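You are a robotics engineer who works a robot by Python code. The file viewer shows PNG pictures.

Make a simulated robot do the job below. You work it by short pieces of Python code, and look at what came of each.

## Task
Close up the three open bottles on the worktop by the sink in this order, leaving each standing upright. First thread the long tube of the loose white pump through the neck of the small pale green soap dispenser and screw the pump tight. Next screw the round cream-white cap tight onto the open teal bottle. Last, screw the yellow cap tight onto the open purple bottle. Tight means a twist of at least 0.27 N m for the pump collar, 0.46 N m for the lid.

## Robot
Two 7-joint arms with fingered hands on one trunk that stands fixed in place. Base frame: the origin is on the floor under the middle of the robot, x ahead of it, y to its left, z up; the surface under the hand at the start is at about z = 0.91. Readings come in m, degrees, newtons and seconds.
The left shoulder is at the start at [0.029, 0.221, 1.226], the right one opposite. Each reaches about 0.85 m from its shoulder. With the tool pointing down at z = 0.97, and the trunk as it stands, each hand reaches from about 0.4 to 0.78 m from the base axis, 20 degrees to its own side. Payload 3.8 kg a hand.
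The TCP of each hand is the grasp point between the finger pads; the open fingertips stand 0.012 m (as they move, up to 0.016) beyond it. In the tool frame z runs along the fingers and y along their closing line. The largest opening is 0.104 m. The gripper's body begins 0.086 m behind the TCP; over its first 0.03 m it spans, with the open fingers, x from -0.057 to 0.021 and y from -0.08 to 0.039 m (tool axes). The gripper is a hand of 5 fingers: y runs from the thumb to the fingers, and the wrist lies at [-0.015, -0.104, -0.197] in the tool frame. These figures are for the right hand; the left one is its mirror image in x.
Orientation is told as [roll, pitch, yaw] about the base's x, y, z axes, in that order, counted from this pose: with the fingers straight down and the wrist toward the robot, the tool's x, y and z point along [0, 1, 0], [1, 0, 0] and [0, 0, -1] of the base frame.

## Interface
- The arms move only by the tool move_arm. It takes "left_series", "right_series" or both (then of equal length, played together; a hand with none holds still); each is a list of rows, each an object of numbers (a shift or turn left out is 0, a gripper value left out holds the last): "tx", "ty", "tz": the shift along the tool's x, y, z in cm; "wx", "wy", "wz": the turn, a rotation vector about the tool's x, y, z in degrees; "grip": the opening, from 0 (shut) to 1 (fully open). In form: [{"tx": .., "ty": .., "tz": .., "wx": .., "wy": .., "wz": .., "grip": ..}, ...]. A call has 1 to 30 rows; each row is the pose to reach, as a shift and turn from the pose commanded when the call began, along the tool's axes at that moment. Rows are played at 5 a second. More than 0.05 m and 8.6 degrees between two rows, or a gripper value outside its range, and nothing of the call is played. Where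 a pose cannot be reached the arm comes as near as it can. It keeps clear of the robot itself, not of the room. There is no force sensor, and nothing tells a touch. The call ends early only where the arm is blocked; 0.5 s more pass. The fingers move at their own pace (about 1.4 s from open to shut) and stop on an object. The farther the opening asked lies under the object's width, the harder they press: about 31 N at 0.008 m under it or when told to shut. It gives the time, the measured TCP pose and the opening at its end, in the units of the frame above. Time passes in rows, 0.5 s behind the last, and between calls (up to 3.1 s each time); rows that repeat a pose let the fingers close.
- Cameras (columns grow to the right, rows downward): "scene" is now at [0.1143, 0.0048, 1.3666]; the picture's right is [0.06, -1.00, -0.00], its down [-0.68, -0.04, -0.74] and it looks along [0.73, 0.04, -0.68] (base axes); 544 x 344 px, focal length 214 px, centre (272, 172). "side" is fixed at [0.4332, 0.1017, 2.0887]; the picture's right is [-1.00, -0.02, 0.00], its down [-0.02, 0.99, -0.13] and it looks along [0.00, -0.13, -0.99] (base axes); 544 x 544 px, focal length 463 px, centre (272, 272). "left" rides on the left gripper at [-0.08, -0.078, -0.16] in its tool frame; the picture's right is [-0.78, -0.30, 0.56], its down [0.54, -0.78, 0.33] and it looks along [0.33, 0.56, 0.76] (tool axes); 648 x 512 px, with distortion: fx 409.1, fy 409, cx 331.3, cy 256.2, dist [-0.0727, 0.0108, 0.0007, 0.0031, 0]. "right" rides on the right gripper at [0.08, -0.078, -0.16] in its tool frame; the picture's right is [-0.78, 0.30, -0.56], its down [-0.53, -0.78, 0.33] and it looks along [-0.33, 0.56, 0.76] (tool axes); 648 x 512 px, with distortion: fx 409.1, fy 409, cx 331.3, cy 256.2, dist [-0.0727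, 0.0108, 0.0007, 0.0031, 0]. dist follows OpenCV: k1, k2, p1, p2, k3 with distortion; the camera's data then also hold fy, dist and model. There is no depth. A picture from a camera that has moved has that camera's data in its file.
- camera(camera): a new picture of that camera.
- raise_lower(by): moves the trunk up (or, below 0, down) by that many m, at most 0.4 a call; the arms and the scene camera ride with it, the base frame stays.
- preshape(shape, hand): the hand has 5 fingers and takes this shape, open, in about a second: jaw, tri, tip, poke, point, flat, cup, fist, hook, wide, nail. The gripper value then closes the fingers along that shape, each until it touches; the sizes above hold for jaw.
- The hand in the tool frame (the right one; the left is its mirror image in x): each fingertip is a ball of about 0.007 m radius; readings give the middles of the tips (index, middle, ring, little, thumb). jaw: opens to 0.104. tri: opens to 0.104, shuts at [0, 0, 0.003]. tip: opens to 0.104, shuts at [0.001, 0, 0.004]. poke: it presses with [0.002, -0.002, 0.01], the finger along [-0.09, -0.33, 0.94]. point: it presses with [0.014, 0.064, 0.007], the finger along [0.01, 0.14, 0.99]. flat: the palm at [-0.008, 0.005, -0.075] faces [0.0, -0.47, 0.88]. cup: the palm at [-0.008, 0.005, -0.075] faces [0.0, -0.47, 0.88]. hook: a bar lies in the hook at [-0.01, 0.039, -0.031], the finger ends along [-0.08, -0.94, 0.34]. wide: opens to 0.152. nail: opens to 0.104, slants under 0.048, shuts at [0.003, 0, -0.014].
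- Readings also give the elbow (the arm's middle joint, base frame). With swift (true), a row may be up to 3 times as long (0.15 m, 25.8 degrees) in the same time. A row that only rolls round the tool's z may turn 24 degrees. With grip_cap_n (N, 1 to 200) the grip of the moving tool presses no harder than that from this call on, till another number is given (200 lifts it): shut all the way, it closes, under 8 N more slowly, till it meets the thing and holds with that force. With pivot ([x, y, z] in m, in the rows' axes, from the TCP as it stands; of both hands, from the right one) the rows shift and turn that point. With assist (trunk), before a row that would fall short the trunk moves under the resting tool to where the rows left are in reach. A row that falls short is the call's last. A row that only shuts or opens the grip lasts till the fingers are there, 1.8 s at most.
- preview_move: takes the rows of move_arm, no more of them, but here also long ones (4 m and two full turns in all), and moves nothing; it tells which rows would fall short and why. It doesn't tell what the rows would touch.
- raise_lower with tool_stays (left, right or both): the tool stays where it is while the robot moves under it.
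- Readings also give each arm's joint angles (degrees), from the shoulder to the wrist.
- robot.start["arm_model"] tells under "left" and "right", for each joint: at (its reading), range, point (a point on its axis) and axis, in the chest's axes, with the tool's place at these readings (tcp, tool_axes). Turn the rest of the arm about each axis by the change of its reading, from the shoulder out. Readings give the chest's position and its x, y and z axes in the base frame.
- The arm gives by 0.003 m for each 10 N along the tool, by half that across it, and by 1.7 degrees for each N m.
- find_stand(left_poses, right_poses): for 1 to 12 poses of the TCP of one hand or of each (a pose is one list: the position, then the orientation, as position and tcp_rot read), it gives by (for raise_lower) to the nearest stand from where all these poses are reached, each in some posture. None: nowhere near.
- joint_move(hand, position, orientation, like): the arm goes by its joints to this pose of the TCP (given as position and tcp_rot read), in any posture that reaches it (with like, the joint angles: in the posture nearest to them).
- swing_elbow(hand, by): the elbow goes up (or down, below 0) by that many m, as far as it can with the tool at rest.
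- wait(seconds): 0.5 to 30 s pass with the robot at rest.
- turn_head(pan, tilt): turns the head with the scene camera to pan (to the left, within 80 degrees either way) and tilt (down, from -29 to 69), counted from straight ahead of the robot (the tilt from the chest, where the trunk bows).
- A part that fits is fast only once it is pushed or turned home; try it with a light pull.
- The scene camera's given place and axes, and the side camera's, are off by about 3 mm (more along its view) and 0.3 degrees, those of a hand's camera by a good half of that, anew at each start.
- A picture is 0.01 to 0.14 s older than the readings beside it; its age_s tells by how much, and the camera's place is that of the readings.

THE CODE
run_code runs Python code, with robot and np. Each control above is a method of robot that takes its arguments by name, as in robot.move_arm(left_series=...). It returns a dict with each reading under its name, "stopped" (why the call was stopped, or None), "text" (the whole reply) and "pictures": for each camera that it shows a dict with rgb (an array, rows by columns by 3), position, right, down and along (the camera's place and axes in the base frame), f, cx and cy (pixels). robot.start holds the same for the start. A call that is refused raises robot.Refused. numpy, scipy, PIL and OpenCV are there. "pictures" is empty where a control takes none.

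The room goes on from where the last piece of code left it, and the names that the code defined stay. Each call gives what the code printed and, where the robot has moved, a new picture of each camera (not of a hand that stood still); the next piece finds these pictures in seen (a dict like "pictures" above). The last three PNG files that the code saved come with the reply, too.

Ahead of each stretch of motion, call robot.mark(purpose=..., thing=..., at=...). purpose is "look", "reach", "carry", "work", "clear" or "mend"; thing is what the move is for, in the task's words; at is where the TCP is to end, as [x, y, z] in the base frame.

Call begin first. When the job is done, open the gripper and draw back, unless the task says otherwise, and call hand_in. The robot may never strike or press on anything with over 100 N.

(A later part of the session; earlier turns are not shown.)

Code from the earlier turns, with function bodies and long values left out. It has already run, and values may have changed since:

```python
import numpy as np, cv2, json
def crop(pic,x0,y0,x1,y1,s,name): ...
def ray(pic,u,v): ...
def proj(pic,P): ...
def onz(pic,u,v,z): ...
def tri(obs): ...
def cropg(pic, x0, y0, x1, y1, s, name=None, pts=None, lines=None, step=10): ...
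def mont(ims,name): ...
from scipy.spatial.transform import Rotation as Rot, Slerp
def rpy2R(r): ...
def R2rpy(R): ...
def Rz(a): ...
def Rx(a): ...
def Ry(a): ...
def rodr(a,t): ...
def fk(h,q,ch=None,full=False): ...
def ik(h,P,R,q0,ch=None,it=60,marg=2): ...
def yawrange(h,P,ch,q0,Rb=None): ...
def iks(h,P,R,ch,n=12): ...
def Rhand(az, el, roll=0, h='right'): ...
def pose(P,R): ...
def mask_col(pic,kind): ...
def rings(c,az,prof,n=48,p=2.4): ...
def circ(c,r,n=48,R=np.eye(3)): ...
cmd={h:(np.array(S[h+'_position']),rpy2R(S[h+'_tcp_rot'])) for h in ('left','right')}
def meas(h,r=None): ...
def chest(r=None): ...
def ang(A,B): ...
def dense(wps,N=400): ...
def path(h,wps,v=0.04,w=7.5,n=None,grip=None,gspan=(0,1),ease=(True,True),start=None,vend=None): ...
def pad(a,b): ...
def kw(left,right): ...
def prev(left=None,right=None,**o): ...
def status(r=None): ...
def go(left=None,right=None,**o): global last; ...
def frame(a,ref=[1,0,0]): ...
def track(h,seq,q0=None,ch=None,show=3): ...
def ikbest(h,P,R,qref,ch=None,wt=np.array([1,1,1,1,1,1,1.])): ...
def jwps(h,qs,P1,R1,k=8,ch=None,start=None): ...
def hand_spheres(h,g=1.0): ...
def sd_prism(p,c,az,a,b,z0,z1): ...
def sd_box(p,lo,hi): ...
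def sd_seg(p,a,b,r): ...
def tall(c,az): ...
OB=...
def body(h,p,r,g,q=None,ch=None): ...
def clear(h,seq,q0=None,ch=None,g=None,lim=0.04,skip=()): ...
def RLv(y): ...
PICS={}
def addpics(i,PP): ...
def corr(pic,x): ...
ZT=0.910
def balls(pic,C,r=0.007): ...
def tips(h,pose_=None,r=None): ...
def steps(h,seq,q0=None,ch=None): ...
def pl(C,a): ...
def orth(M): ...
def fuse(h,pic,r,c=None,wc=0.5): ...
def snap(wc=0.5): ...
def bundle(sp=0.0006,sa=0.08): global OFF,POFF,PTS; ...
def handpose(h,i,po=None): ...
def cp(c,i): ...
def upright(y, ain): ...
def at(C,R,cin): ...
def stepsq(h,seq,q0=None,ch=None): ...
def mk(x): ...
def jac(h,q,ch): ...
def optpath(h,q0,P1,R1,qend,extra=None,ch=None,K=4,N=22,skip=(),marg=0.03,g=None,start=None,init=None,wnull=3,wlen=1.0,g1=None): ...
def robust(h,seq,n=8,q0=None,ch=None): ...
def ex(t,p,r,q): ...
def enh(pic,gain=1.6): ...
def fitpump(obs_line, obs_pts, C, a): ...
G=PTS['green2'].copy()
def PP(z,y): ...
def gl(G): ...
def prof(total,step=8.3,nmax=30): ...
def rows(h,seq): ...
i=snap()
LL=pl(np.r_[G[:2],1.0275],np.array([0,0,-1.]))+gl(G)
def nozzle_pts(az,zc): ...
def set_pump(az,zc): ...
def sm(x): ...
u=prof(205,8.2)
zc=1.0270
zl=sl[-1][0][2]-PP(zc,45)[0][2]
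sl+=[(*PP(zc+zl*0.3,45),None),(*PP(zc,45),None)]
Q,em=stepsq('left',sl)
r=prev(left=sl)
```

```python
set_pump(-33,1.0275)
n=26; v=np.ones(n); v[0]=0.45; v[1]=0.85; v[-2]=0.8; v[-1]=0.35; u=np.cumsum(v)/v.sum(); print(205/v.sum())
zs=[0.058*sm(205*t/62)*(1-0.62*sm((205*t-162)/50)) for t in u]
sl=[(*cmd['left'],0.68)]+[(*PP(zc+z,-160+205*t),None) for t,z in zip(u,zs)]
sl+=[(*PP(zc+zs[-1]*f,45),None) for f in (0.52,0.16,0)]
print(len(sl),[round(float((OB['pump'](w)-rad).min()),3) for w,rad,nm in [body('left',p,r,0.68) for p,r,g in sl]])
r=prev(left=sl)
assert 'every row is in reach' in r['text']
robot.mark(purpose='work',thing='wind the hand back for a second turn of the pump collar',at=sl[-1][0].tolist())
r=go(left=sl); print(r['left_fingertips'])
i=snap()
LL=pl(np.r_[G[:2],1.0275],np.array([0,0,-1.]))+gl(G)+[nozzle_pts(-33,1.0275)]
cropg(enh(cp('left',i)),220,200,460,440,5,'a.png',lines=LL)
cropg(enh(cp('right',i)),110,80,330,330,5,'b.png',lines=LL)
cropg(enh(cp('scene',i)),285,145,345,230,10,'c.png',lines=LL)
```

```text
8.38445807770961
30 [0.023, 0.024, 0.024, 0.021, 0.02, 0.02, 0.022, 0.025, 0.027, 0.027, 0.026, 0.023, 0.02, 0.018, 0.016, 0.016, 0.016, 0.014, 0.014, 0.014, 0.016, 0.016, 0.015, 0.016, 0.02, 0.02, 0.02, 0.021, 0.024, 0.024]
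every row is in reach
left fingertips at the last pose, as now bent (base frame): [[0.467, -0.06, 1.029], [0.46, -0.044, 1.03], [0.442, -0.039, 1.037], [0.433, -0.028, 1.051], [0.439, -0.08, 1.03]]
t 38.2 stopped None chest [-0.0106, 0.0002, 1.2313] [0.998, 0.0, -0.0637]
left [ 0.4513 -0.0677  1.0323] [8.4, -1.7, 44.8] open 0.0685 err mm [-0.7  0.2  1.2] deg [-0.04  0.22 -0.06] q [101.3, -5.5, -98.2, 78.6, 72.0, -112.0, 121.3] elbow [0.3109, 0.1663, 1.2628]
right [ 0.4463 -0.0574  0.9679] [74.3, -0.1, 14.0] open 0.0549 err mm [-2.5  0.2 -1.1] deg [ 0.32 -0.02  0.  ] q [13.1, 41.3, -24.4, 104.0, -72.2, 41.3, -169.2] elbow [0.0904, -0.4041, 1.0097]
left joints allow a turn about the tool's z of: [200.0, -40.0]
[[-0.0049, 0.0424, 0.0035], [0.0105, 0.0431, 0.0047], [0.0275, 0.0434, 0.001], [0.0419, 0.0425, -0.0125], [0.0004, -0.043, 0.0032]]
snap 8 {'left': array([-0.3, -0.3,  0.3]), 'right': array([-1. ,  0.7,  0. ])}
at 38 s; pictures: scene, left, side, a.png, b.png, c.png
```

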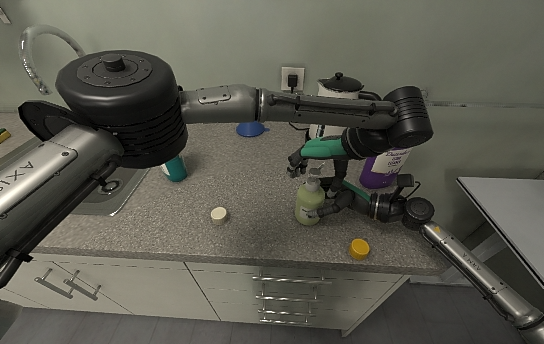

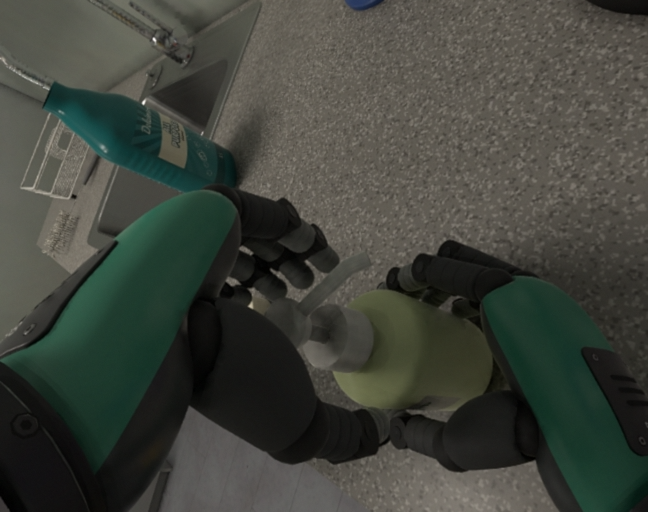

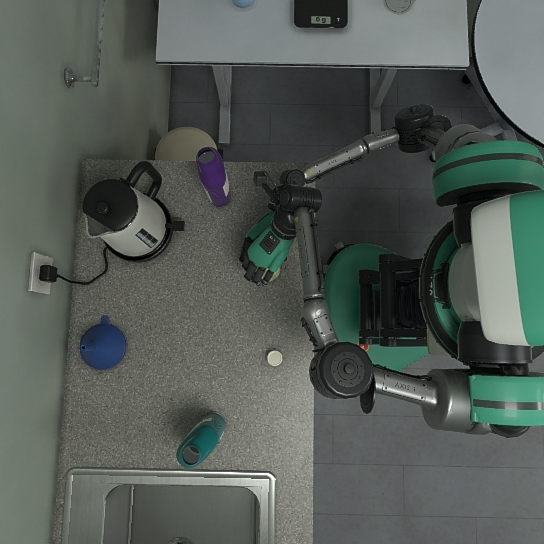

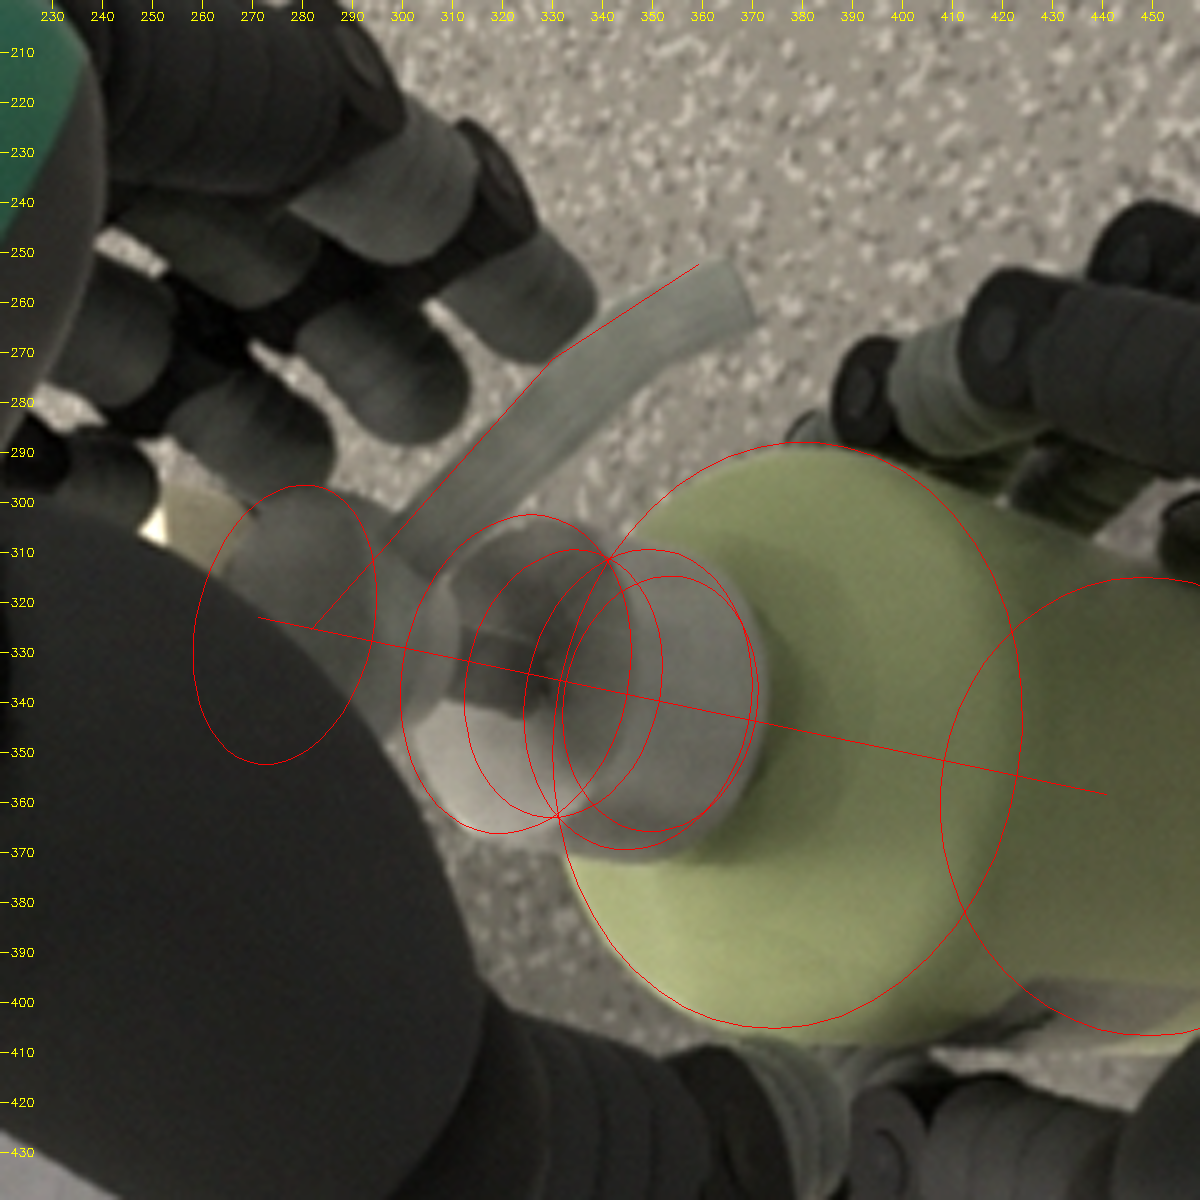

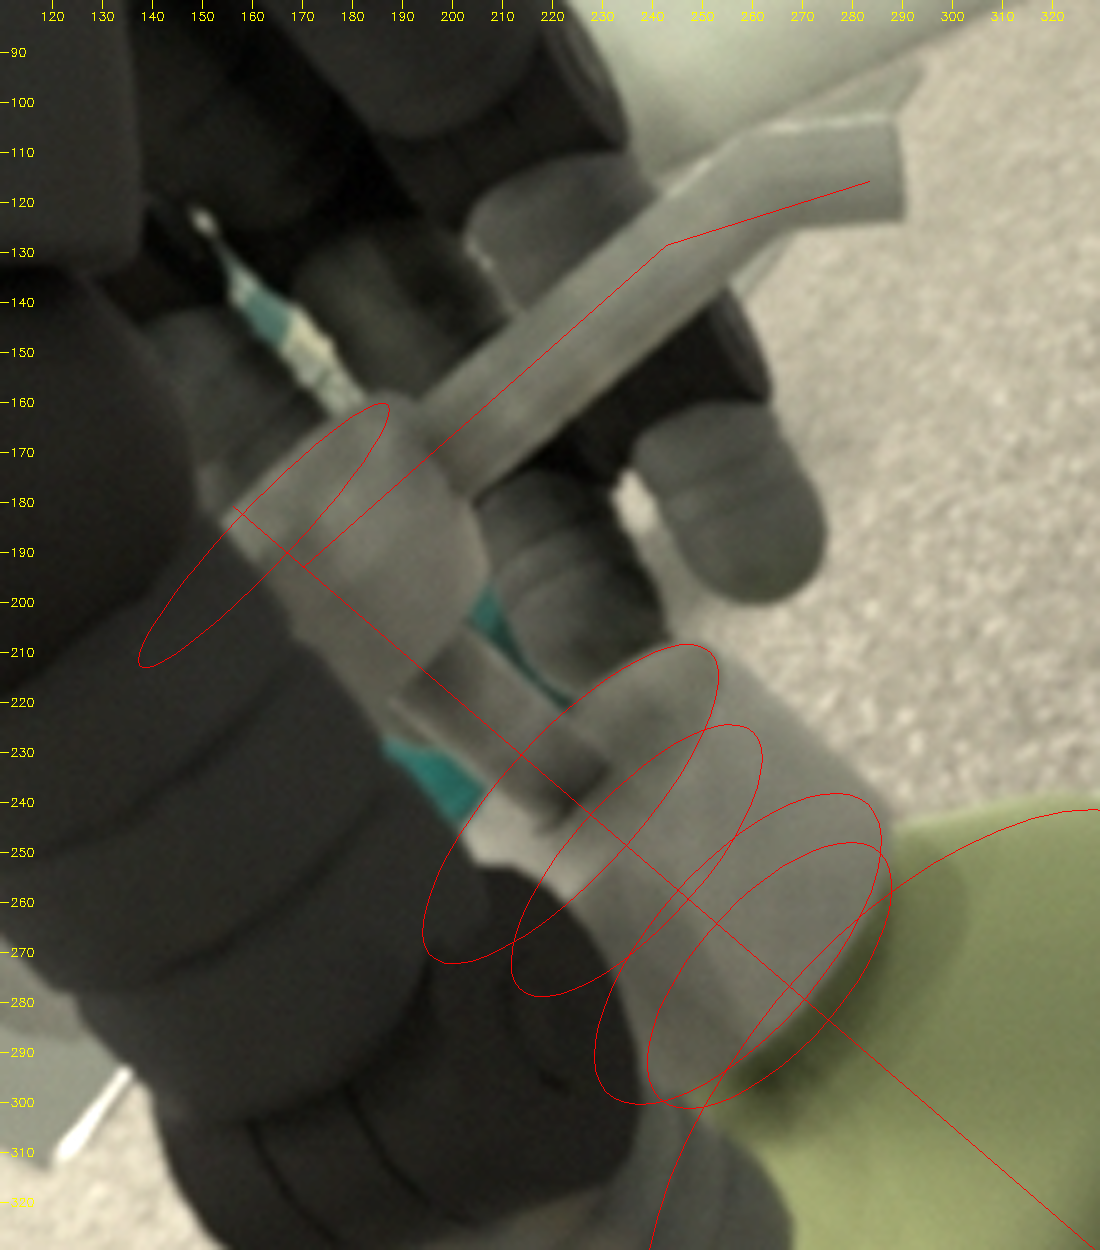

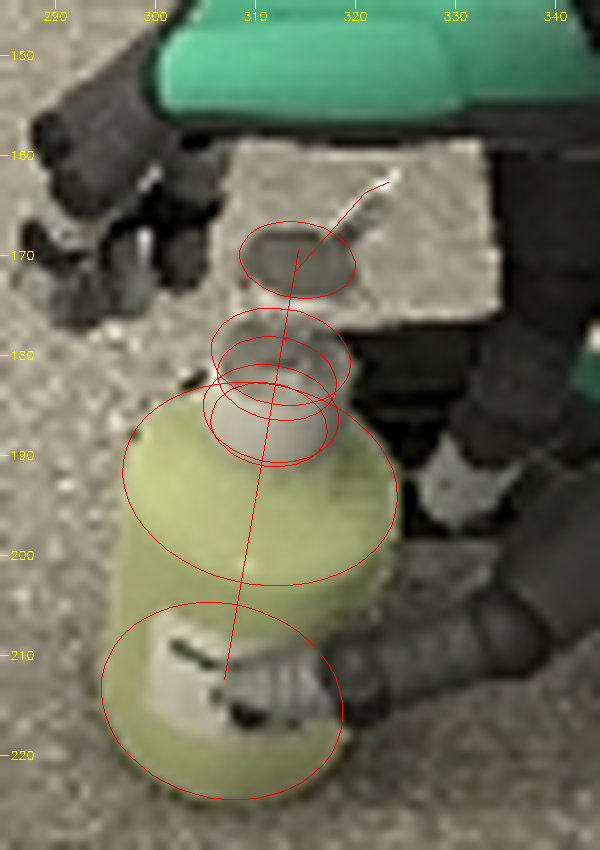

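```python
u=prof(110,8)
sl=[(*cmd['left'],0.13),(*cmd['left'],0.13)]+[(*PP(1.0268-0.0013*t,45-110*t),None) for t in u]
robot.mark(purpose='work',thing='screw the pump collar tight on the green soap dispenser',at=sl[-1][0].tolist())
r=go(left=sl); print(r['left_fingertips'])
i=snap()
def showpump(i,az,zc):
    LL=pl(np.r_[G[:2],zc],np.array([0,0,-1.]))[:2]+gl(G)[:2]+[nozzle_pts(az,zc)]
    cropg(enh(cp('left',i)),220,200,460,440,5,'a.png',lines=LL)
    cropg(enh(cp('right',i)),60,80,330,350,4,'b.png',lines=LL)
    cropg(enh(cp('scene',i)),285,145,345,230,10,'c.png',lines=LL)
showpump(i,-35-110,1.0258)
```

```text
t 43.3 stopped None chest [-0.0112, -0.0007, 1.2325] [0.998, 0.0, -0.0633]
left [ 0.4437 -0.0624  1.0317] [8.4, -2.3, -64.9] open 0.0206 err mm [0.8 0.6 2.1] deg [-0.32 -0.29  0.24] q [103.4, 30.7, -100.8, 110.7, 74.5, -46.3, 21.0] elbow [0.2894, 0.3461, 1.2692]
right [ 0.4466 -0.0572  0.9676] [74.1, -0.1, 13.8] open 0.0551 err mm [-2.2  0.4 -1.4] deg [ 0.12 -0.07 -0.2 ] q [13.1, 41.2, -24.5, 103.9, -72.2, 41.3, -169.3] elbow [0.0925, -0.4042, 1.01]
left joints allow a turn about the tool's z of: [170.0, -160.0]
[[-0.0066, 0.0165, 0.0039], [0.0115, 0.0206, 0.0044], [0.0282, 0.012, -0.0003], [0.0436, 0.0141, -0.0121], [0.0015, -0.0188, 0.0017]]
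snap 9 {'left': array([-0.1, -0.1,  0.7]), 'right': array([-0.8,  0.8, -0.2])}
at 43 s; pictures: scene, left, side, a.png, b.png, c.png
```

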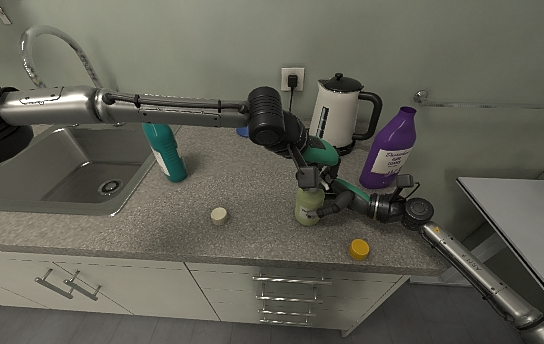

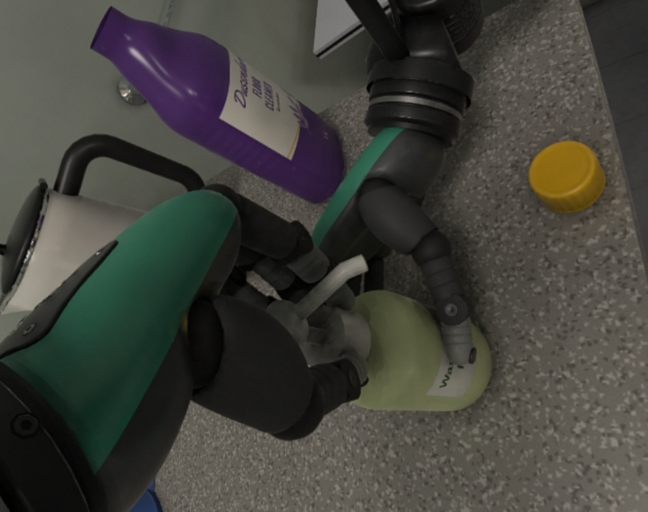

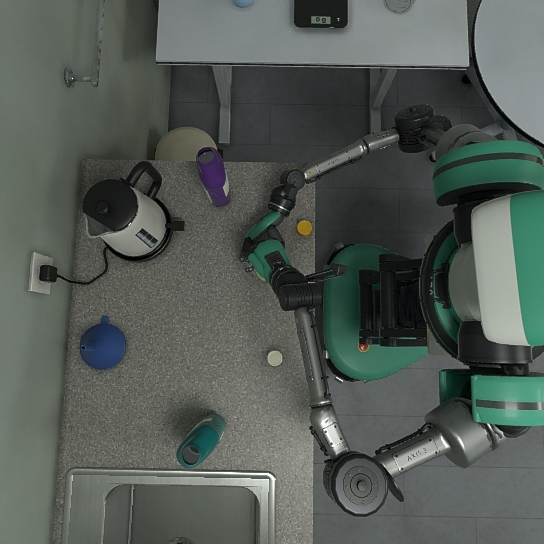

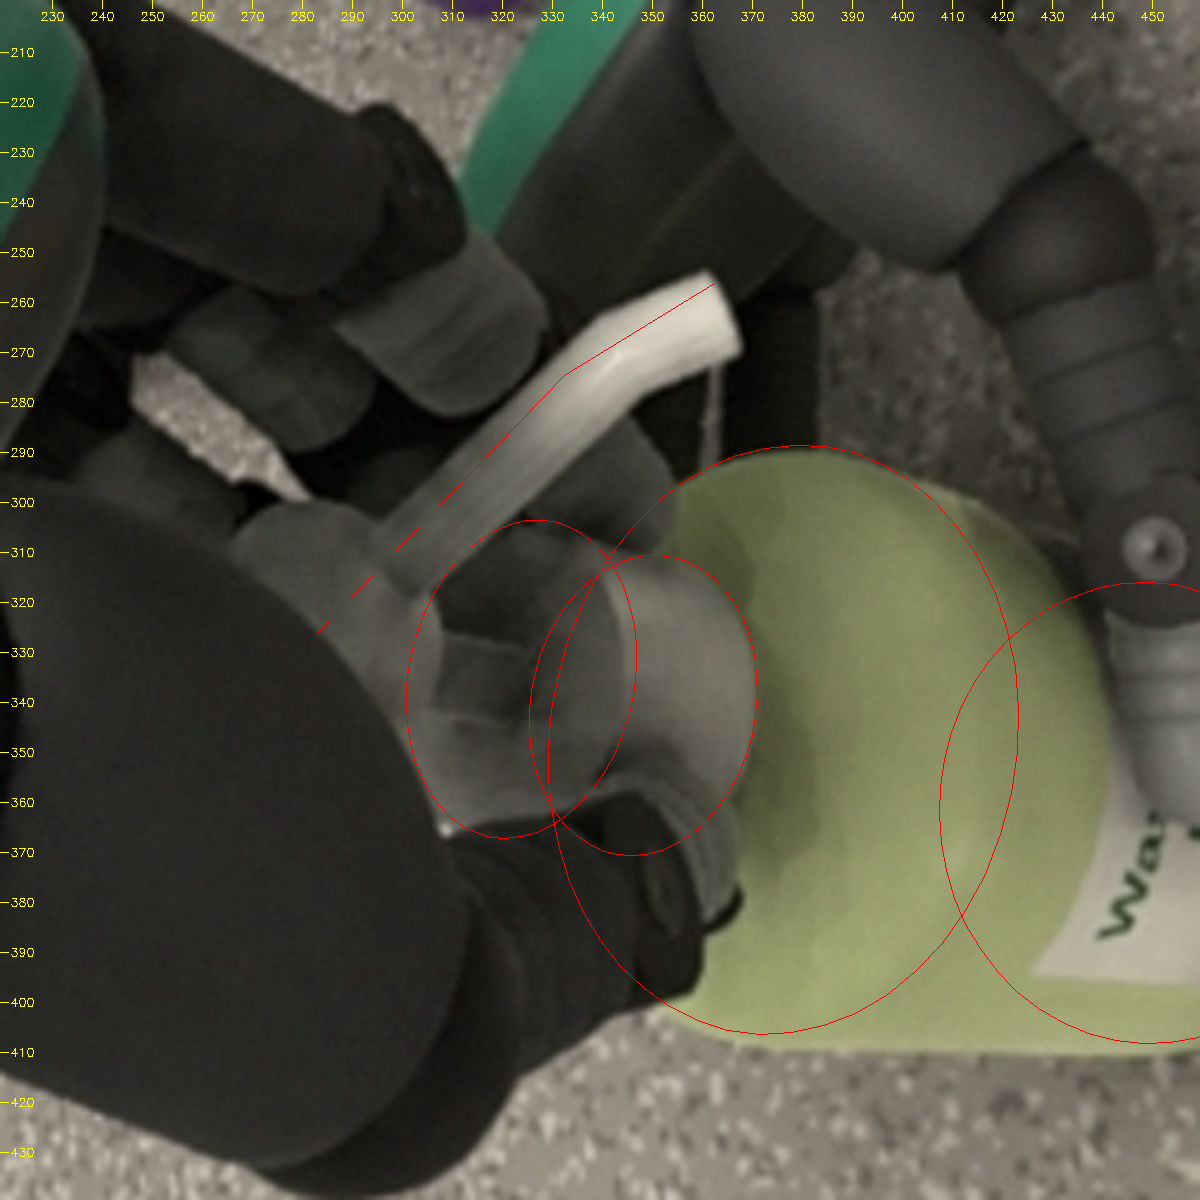

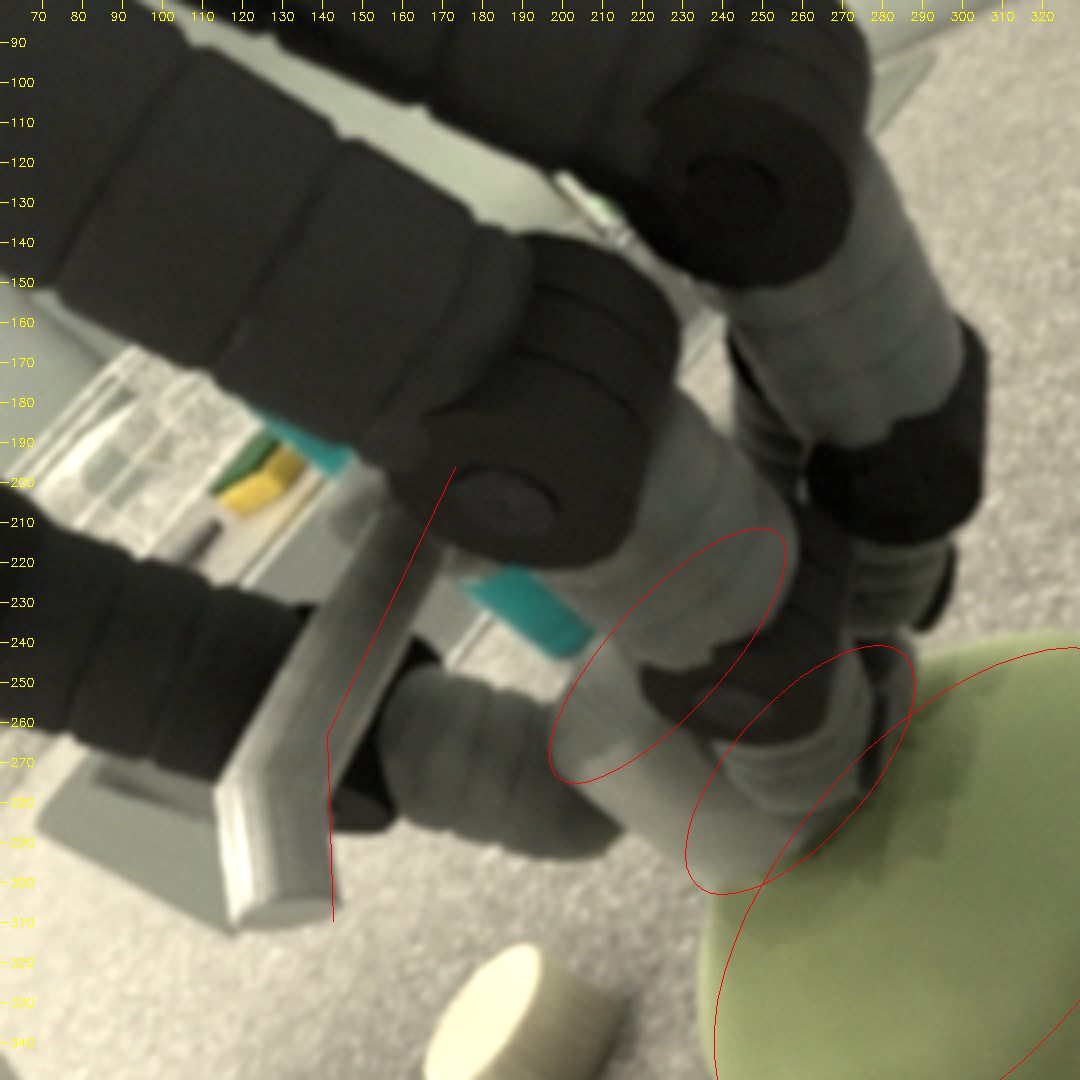

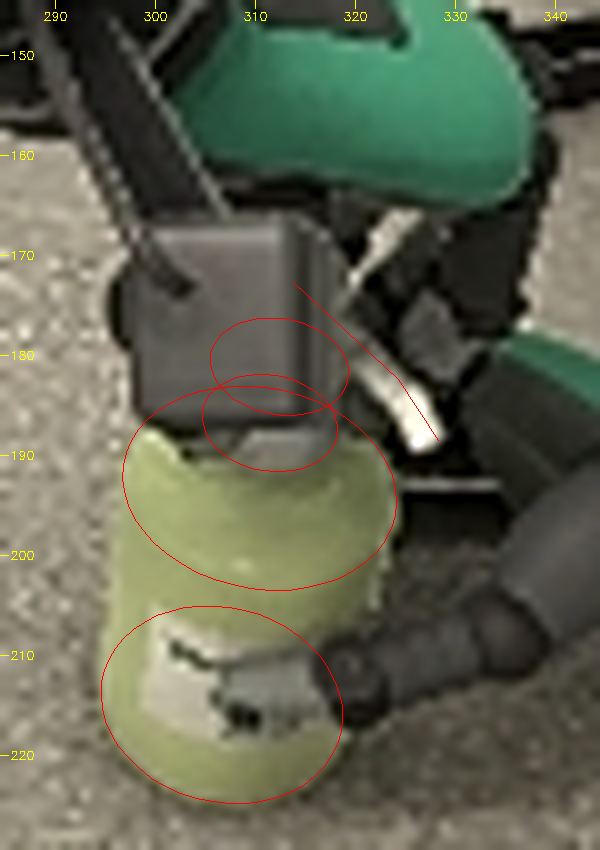

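```python
u=prof(52,8)
sl=[(*PP(1.0255-0.0006*t,-65-52*t),None) for t in u]
robot.mark(purpose='work',thing='screw the pump collar tight on the green soap dispenser',at=sl[-1][0].tolist())
r=go(left=sl); print(r['left_fingertips'])
i=snap()
showpump(i,-38-162,1.0253)
```

```text
t 45.6 stopped None chest [-0.0102, 0.0009, 1.2286] [0.9978, 0.0, -0.0665]
left [ 0.4452 -0.0581  1.0308] [8.4, -2.3, -117.1] open 0.0203 err mm [ 0.5 -0.4  1.8] deg [-0.43  0.08  0.04] q [91.3, 26.4, -87.1, 88.7, 117.8, -64.1, -64.2] elbow [0.3059, 0.3241, 1.2154]
right [ 0.4468 -0.0572  0.9675] [74.1, -0.1, 13.8] open 0.0551 err mm [-2.   0.4 -1.5] deg [ 0.12 -0.07 -0.2 ] q [13.3, 41.7, -24.4, 104.6, -72.4, 41.1, -168.5] elbow [0.0931, -0.4048, 1.0064]
left joints allow a turn about the tool's z of: [120.0, -210.0]
[[-0.0055, 0.0159, 0.0046], [0.0114, 0.0208, 0.0055], [0.0276, 0.0119, 0.0011], [0.0436, 0.0141, -0.0121], [0.0015, -0.0188, 0.0017]]
snap 10 {'left': array([-0.3, -0.4,  0.7]), 'right': array([-0.6,  0.7, -0.2])}
at 46 s; pictures: scene, left, side, a.png, b.png, c.png
```

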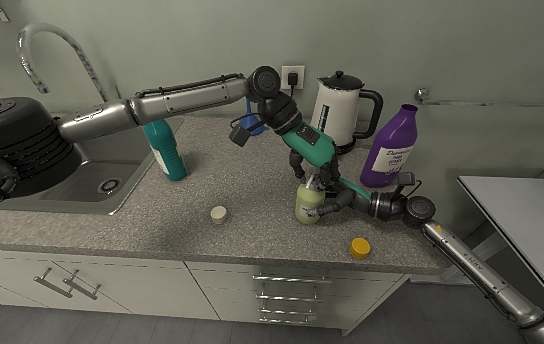

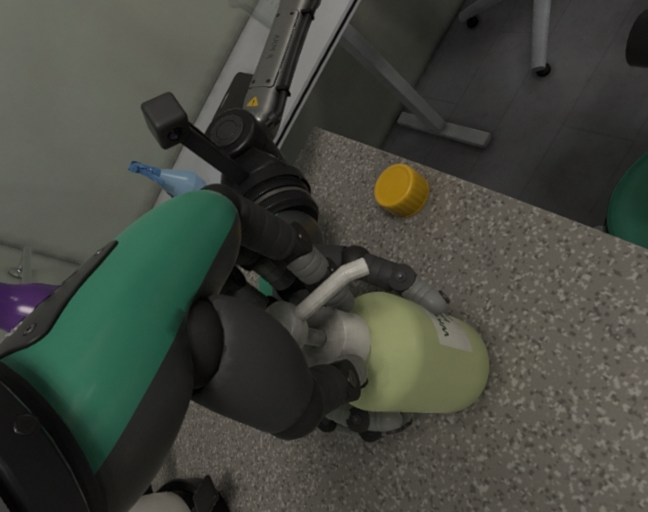

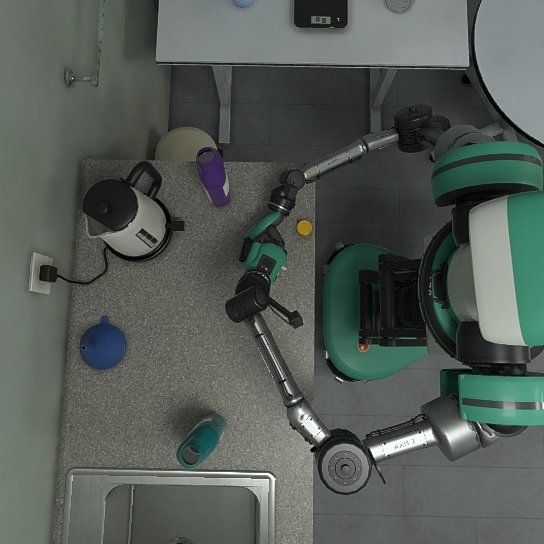

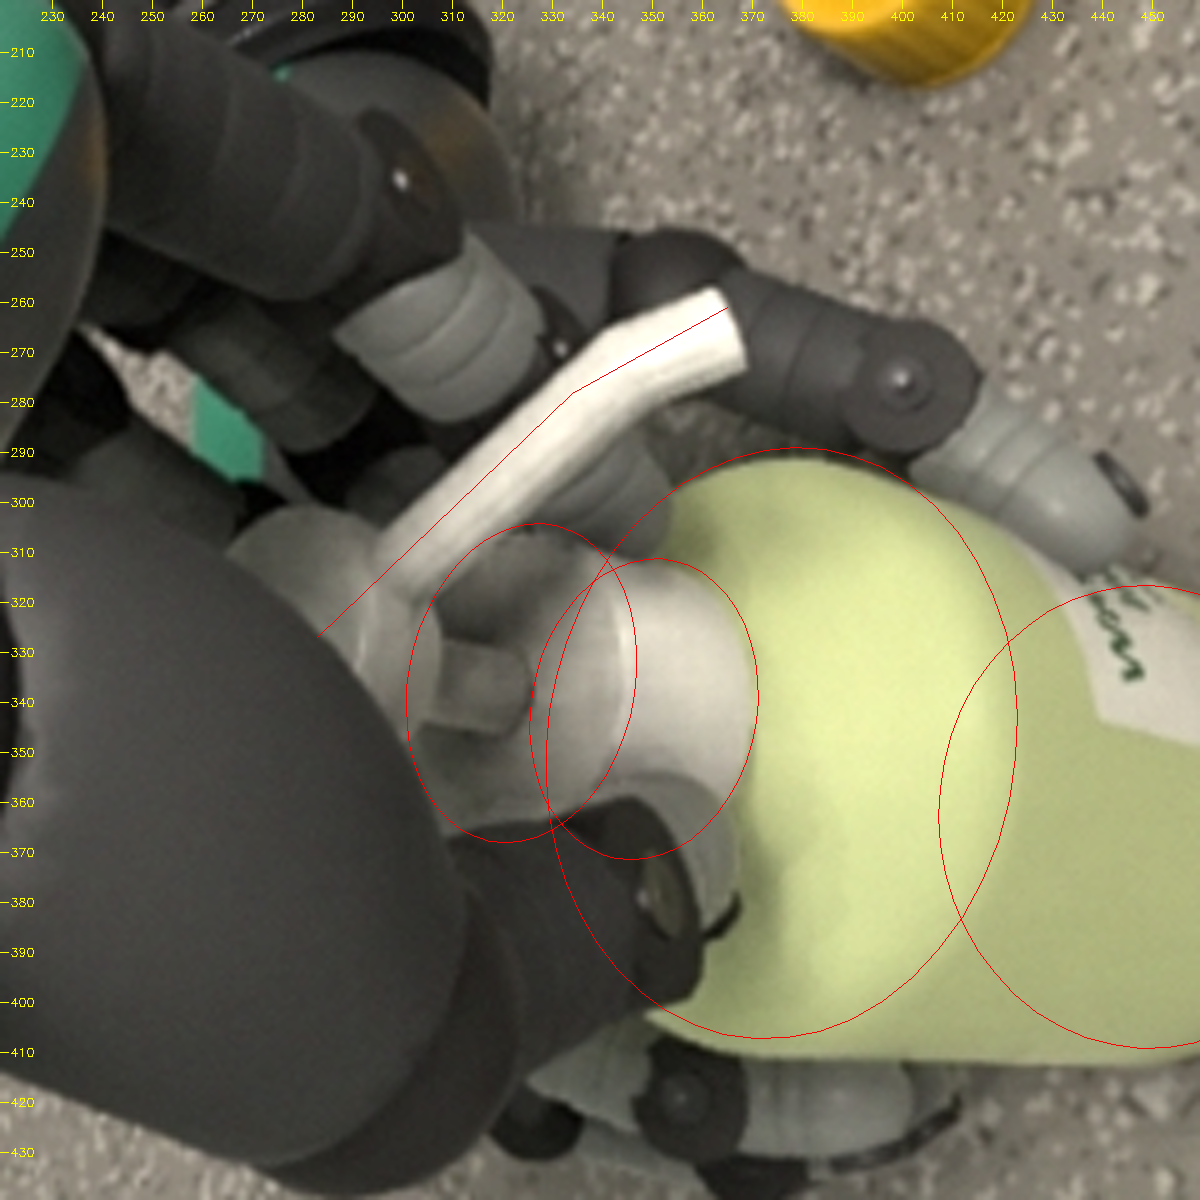

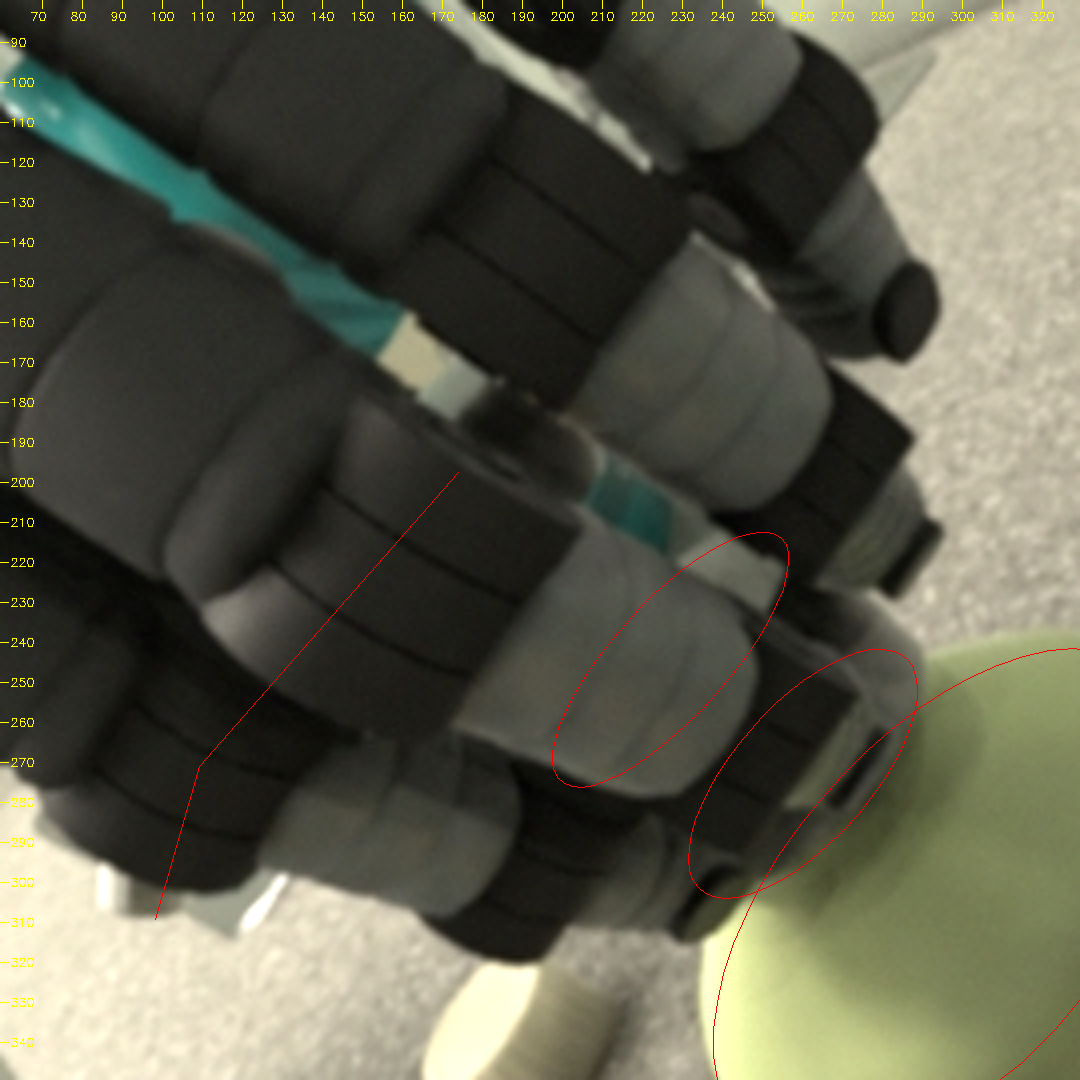

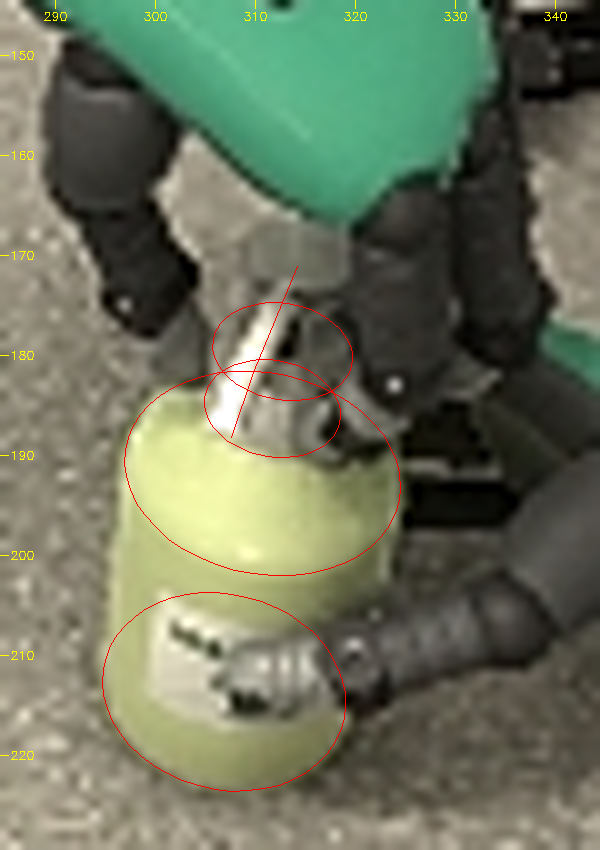

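```python
sl=[(*PP(1.0249-0.0005*t,-117-52*t),None) for t in u]
r=prev(left=sl)
assert 'every row is in reach' in r['text']
robot.mark(purpose='work',thing='screw the pump collar tight on the green soap dispenser',at=sl[-1][0].tolist())
r=go(left=sl); print(r['left_fingertips'])
i=snap()
showpump(i,-38-214,1.0248)
```

```text
every row is in reach
left fingertips at the last pose, as now bent (base frame): [[0.433, -0.053, 1.025], [0.432, -0.071, 1.027], [0.444, -0.085, 1.033], [0.445, -0.098, 1.048], [0.468, -0.053, 1.027]]
t 47.9 stopped None chest [-0.0107, -0.0009, 1.2294] [0.9979, 0.0, -0.0655]
left [ 0.4502 -0.0556  1.0289] [8.2, -2.0, -169.2] open 0.0211 err mm [0.2 0.4 0.4] deg [ 0.05  0.13 -0.07] q [90.8, 3.4, -85.1, 53.3, 123.3, -103.8, -116.7] elbow [0.322, 0.2116, 1.2128]
right [ 0.4467 -0.0576  0.9676] [74.1, -0.1, 13.8] open 0.055 err mm [-2.1 -0.  -1.4] deg [ 0.12 -0.07 -0.2 ] q [13.2, 41.6, -24.4, 104.4, -72.4, 41.2, -168.7] elbow [0.0917, -0.4046, 1.008]
left joints allow a turn about the tool's z of: [60.0, -270.0]
[[-0.0068, 0.0161, 0.0027], [0.0111, 0.0206, 0.0037], [0.0276, 0.0119, 0.0011], [0.0436, 0.0141, -0.0121], [-0.0007, -0.0178, 0.0016]]
snap 11 {'left': array([-0.3,  0.2, -0.1]), 'right': array([-0.7,  0.5, -0.2])}
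at 48 s; pictures: scene, left, side, a.png, b.png, c.png
```

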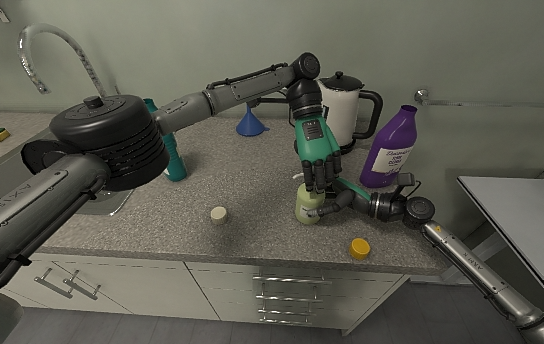

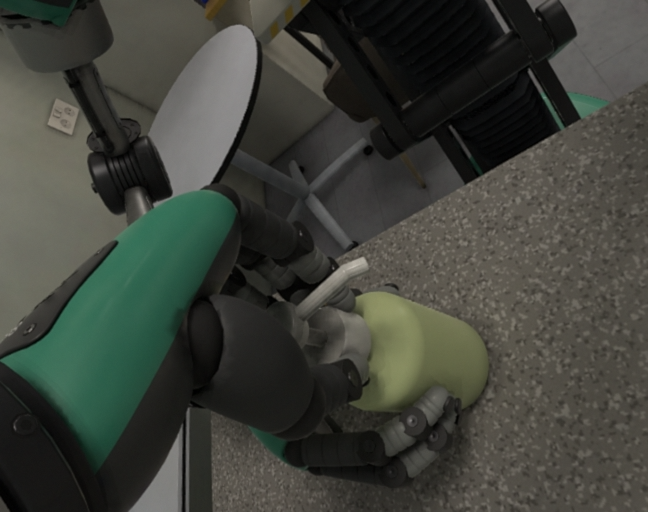

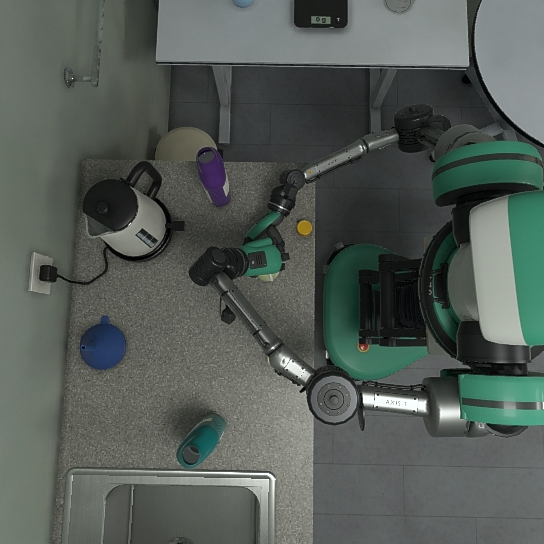

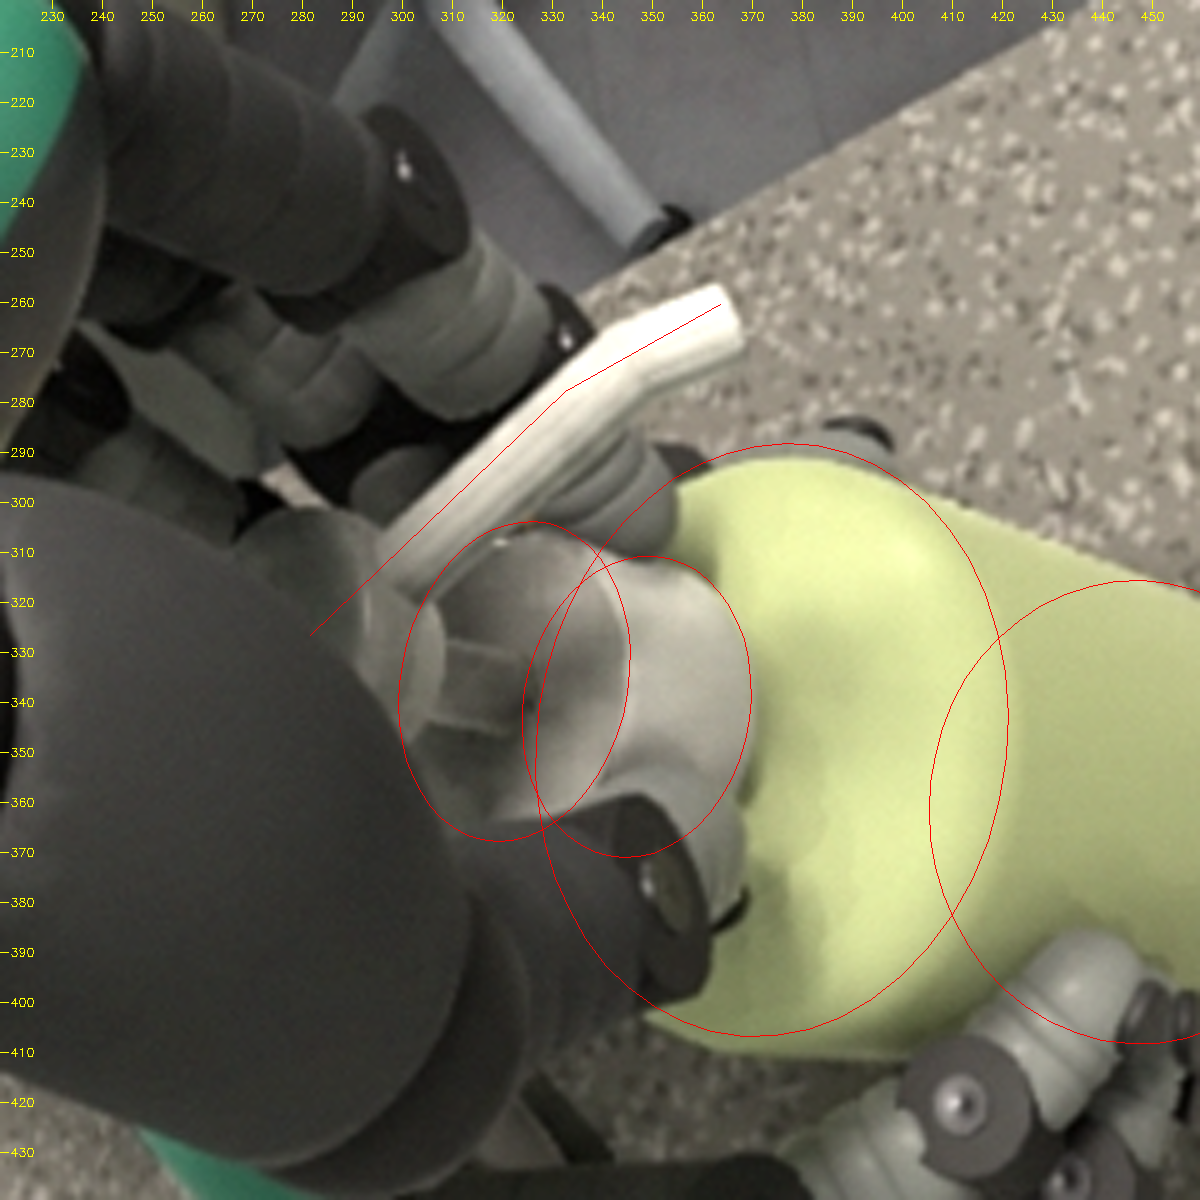

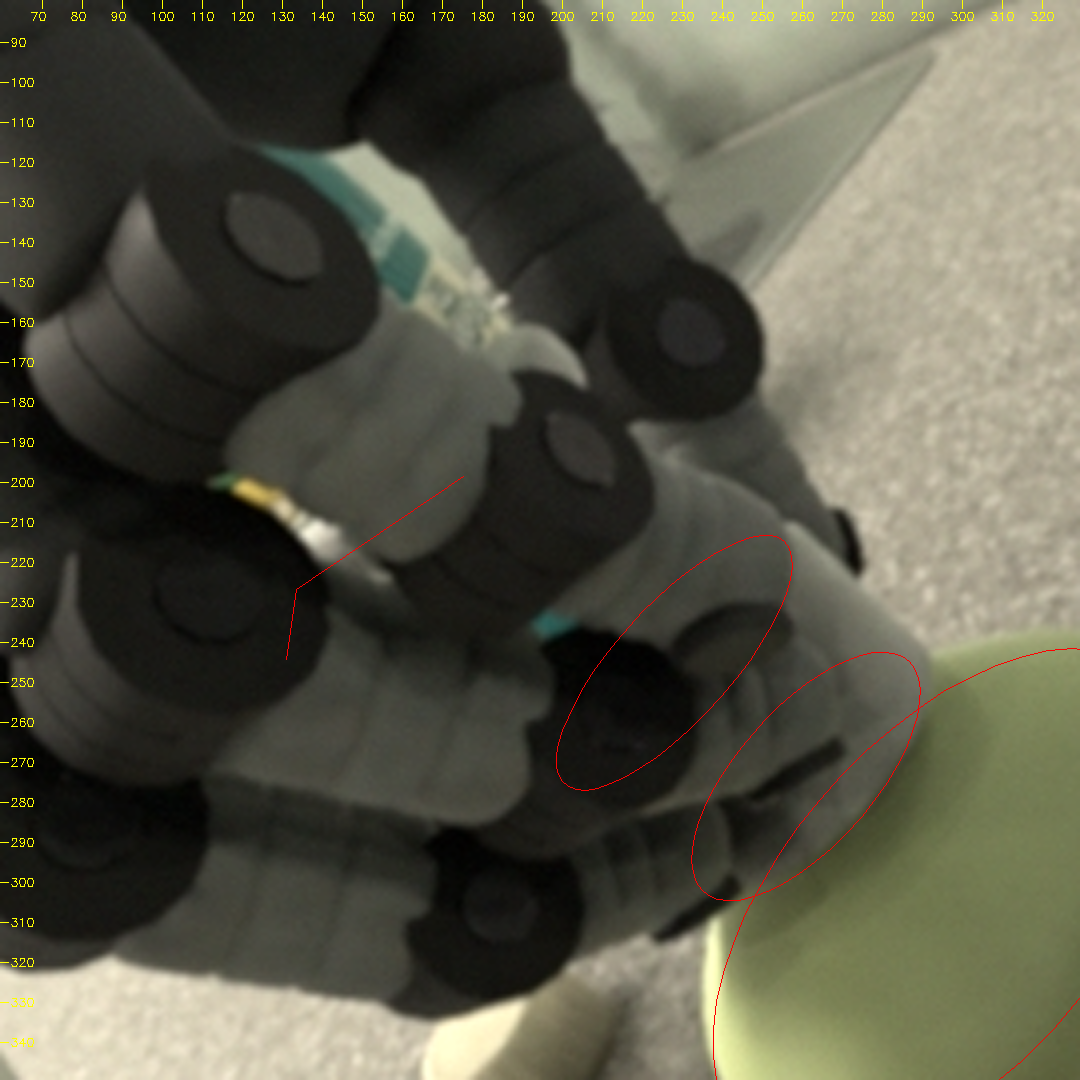

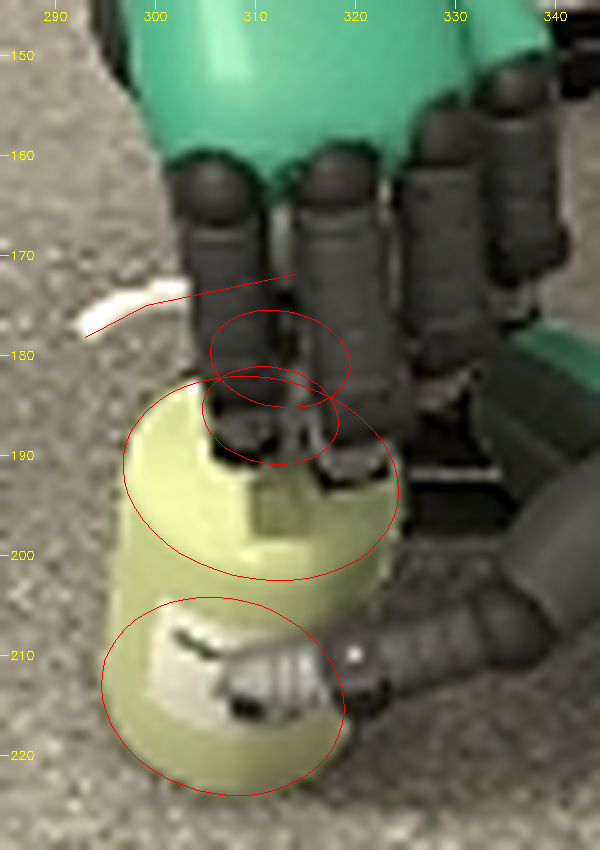

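```python
def nozzle_pts(az,zc):
    d=np.array([np.cos(np.radians(az)),np.sin(np.radians(az)),0]); b=np.r_[G[:2],zc]
    return np.array([b+[0,0,0.034],b+d*0.038+[0,0,0.0325],b+d*0.047+[0,0,0.0275]])
NA=-253; zc=1.0243; set_pump(NA,zc); D=174
n=23; v=np.ones(n); v[0]=0.45; v[1]=0.85; v[-2]=0.7; v[-1]=0.3; u=np.cumsum(v)/v.sum(); print(D/v.sum())
zs=[0.056*sm(D*t/68)*(1-0.7*sm((D*t-122)/60)) for t in u]
sl=[(*cmd['left'],0.68)]+[(*PP(zc+z,-169+D*t),None) for t,z in zip(u,zs)]
sl+=[(*PP(zc+zs[-1]*f,-169+D),None) for f in (0.5,0.15,0)]
print(len(sl),[round(float((OB['pump'](w)-rad).min()),3) for w,rad,nm in [body('left',p,r,0.68) for p,r,g in sl]])
w,rad,nm=body('left',*sl[-1][:2],0.15); d=OB['pump'](w)-rad; print(d.min(),nm[d.argmin()])
Q,em=stepsq('left',sl); print(np.abs(np.diff(Q,axis=0)).max(1).round(0),em)
r=prev(left=sl)
assert 'every row is in reach' in r['text']
robot.mark(purpose='work',thing='wind the hand back for the last turn of the pump collar',at=sl[-1][0].tolist())
r=go(left=sl)
i=snap()
showpump(i,NA,zc)
```

```text
8.169014084507042
27 [0.024, 0.024, 0.024, 0.022, 0.02, 0.02, 0.019, 0.018, 0.017, 0.015, 0.013, 0.011, 0.011, 0.013, 0.015, 0.018, 0.022, 0.024, 0.022, 0.02, 0.02, 0.02, 0.02, 0.02, 0.022, 0.024, 0.024]
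0.0038524820304321594 fing
[ 0.  4.  7.  8.  8.  9.  9.  9. 10. 11. 12. 13. 14. 14. 14. 13. 11. 10.
  9.  9.  8.  7.  4.  2.  1.  1.  0.] 0.00014879228043626348
every row is in reach
left fingertips at the last pose, as now bent (base frame): [[0.464, -0.073, 1.026], [0.468, -0.055, 1.028], [0.457, -0.039, 1.033], [0.458, -0.026, 1.048], [0.43, -0.069, 1.027]]
t 54.8 stopped None chest [-0.0106, 0.0005, 1.2313] [0.9979, 0.0, -0.0643]
left [ 0.4465 -0.0674  1.029 ] [8.2, -1.6, 5.0] open 0.0676 err mm [-1.2  1.   0.6] deg [-0.1   0.28  0.13] q [114.0, 5.8, -108.4, 101.4, 69.5, -84.2, 100.1] elbow [0.303, 0.2228, 1.321]
right [ 0.4468 -0.0576  0.9676] [74.1, -0.1, 13.9] open 0.055 err mm [-2.  -0.  -1.4] deg [ 0.12 -0.07 -0.1 ] q [13.1, 41.4, -24.4, 104.1, -72.2, 41.3, -169.1] elbow [0.0951, -0.4057, 1.009]
left joints allow a turn about the tool's z of: [180.0, -80.0]
snap 12 {'left': array([-0.1,  0.3, -0.2]), 'right': array([-0.9,  0.3, -0.5])}
at 55 s; pictures: scene, left, side, a.png, b.png, c.png
```

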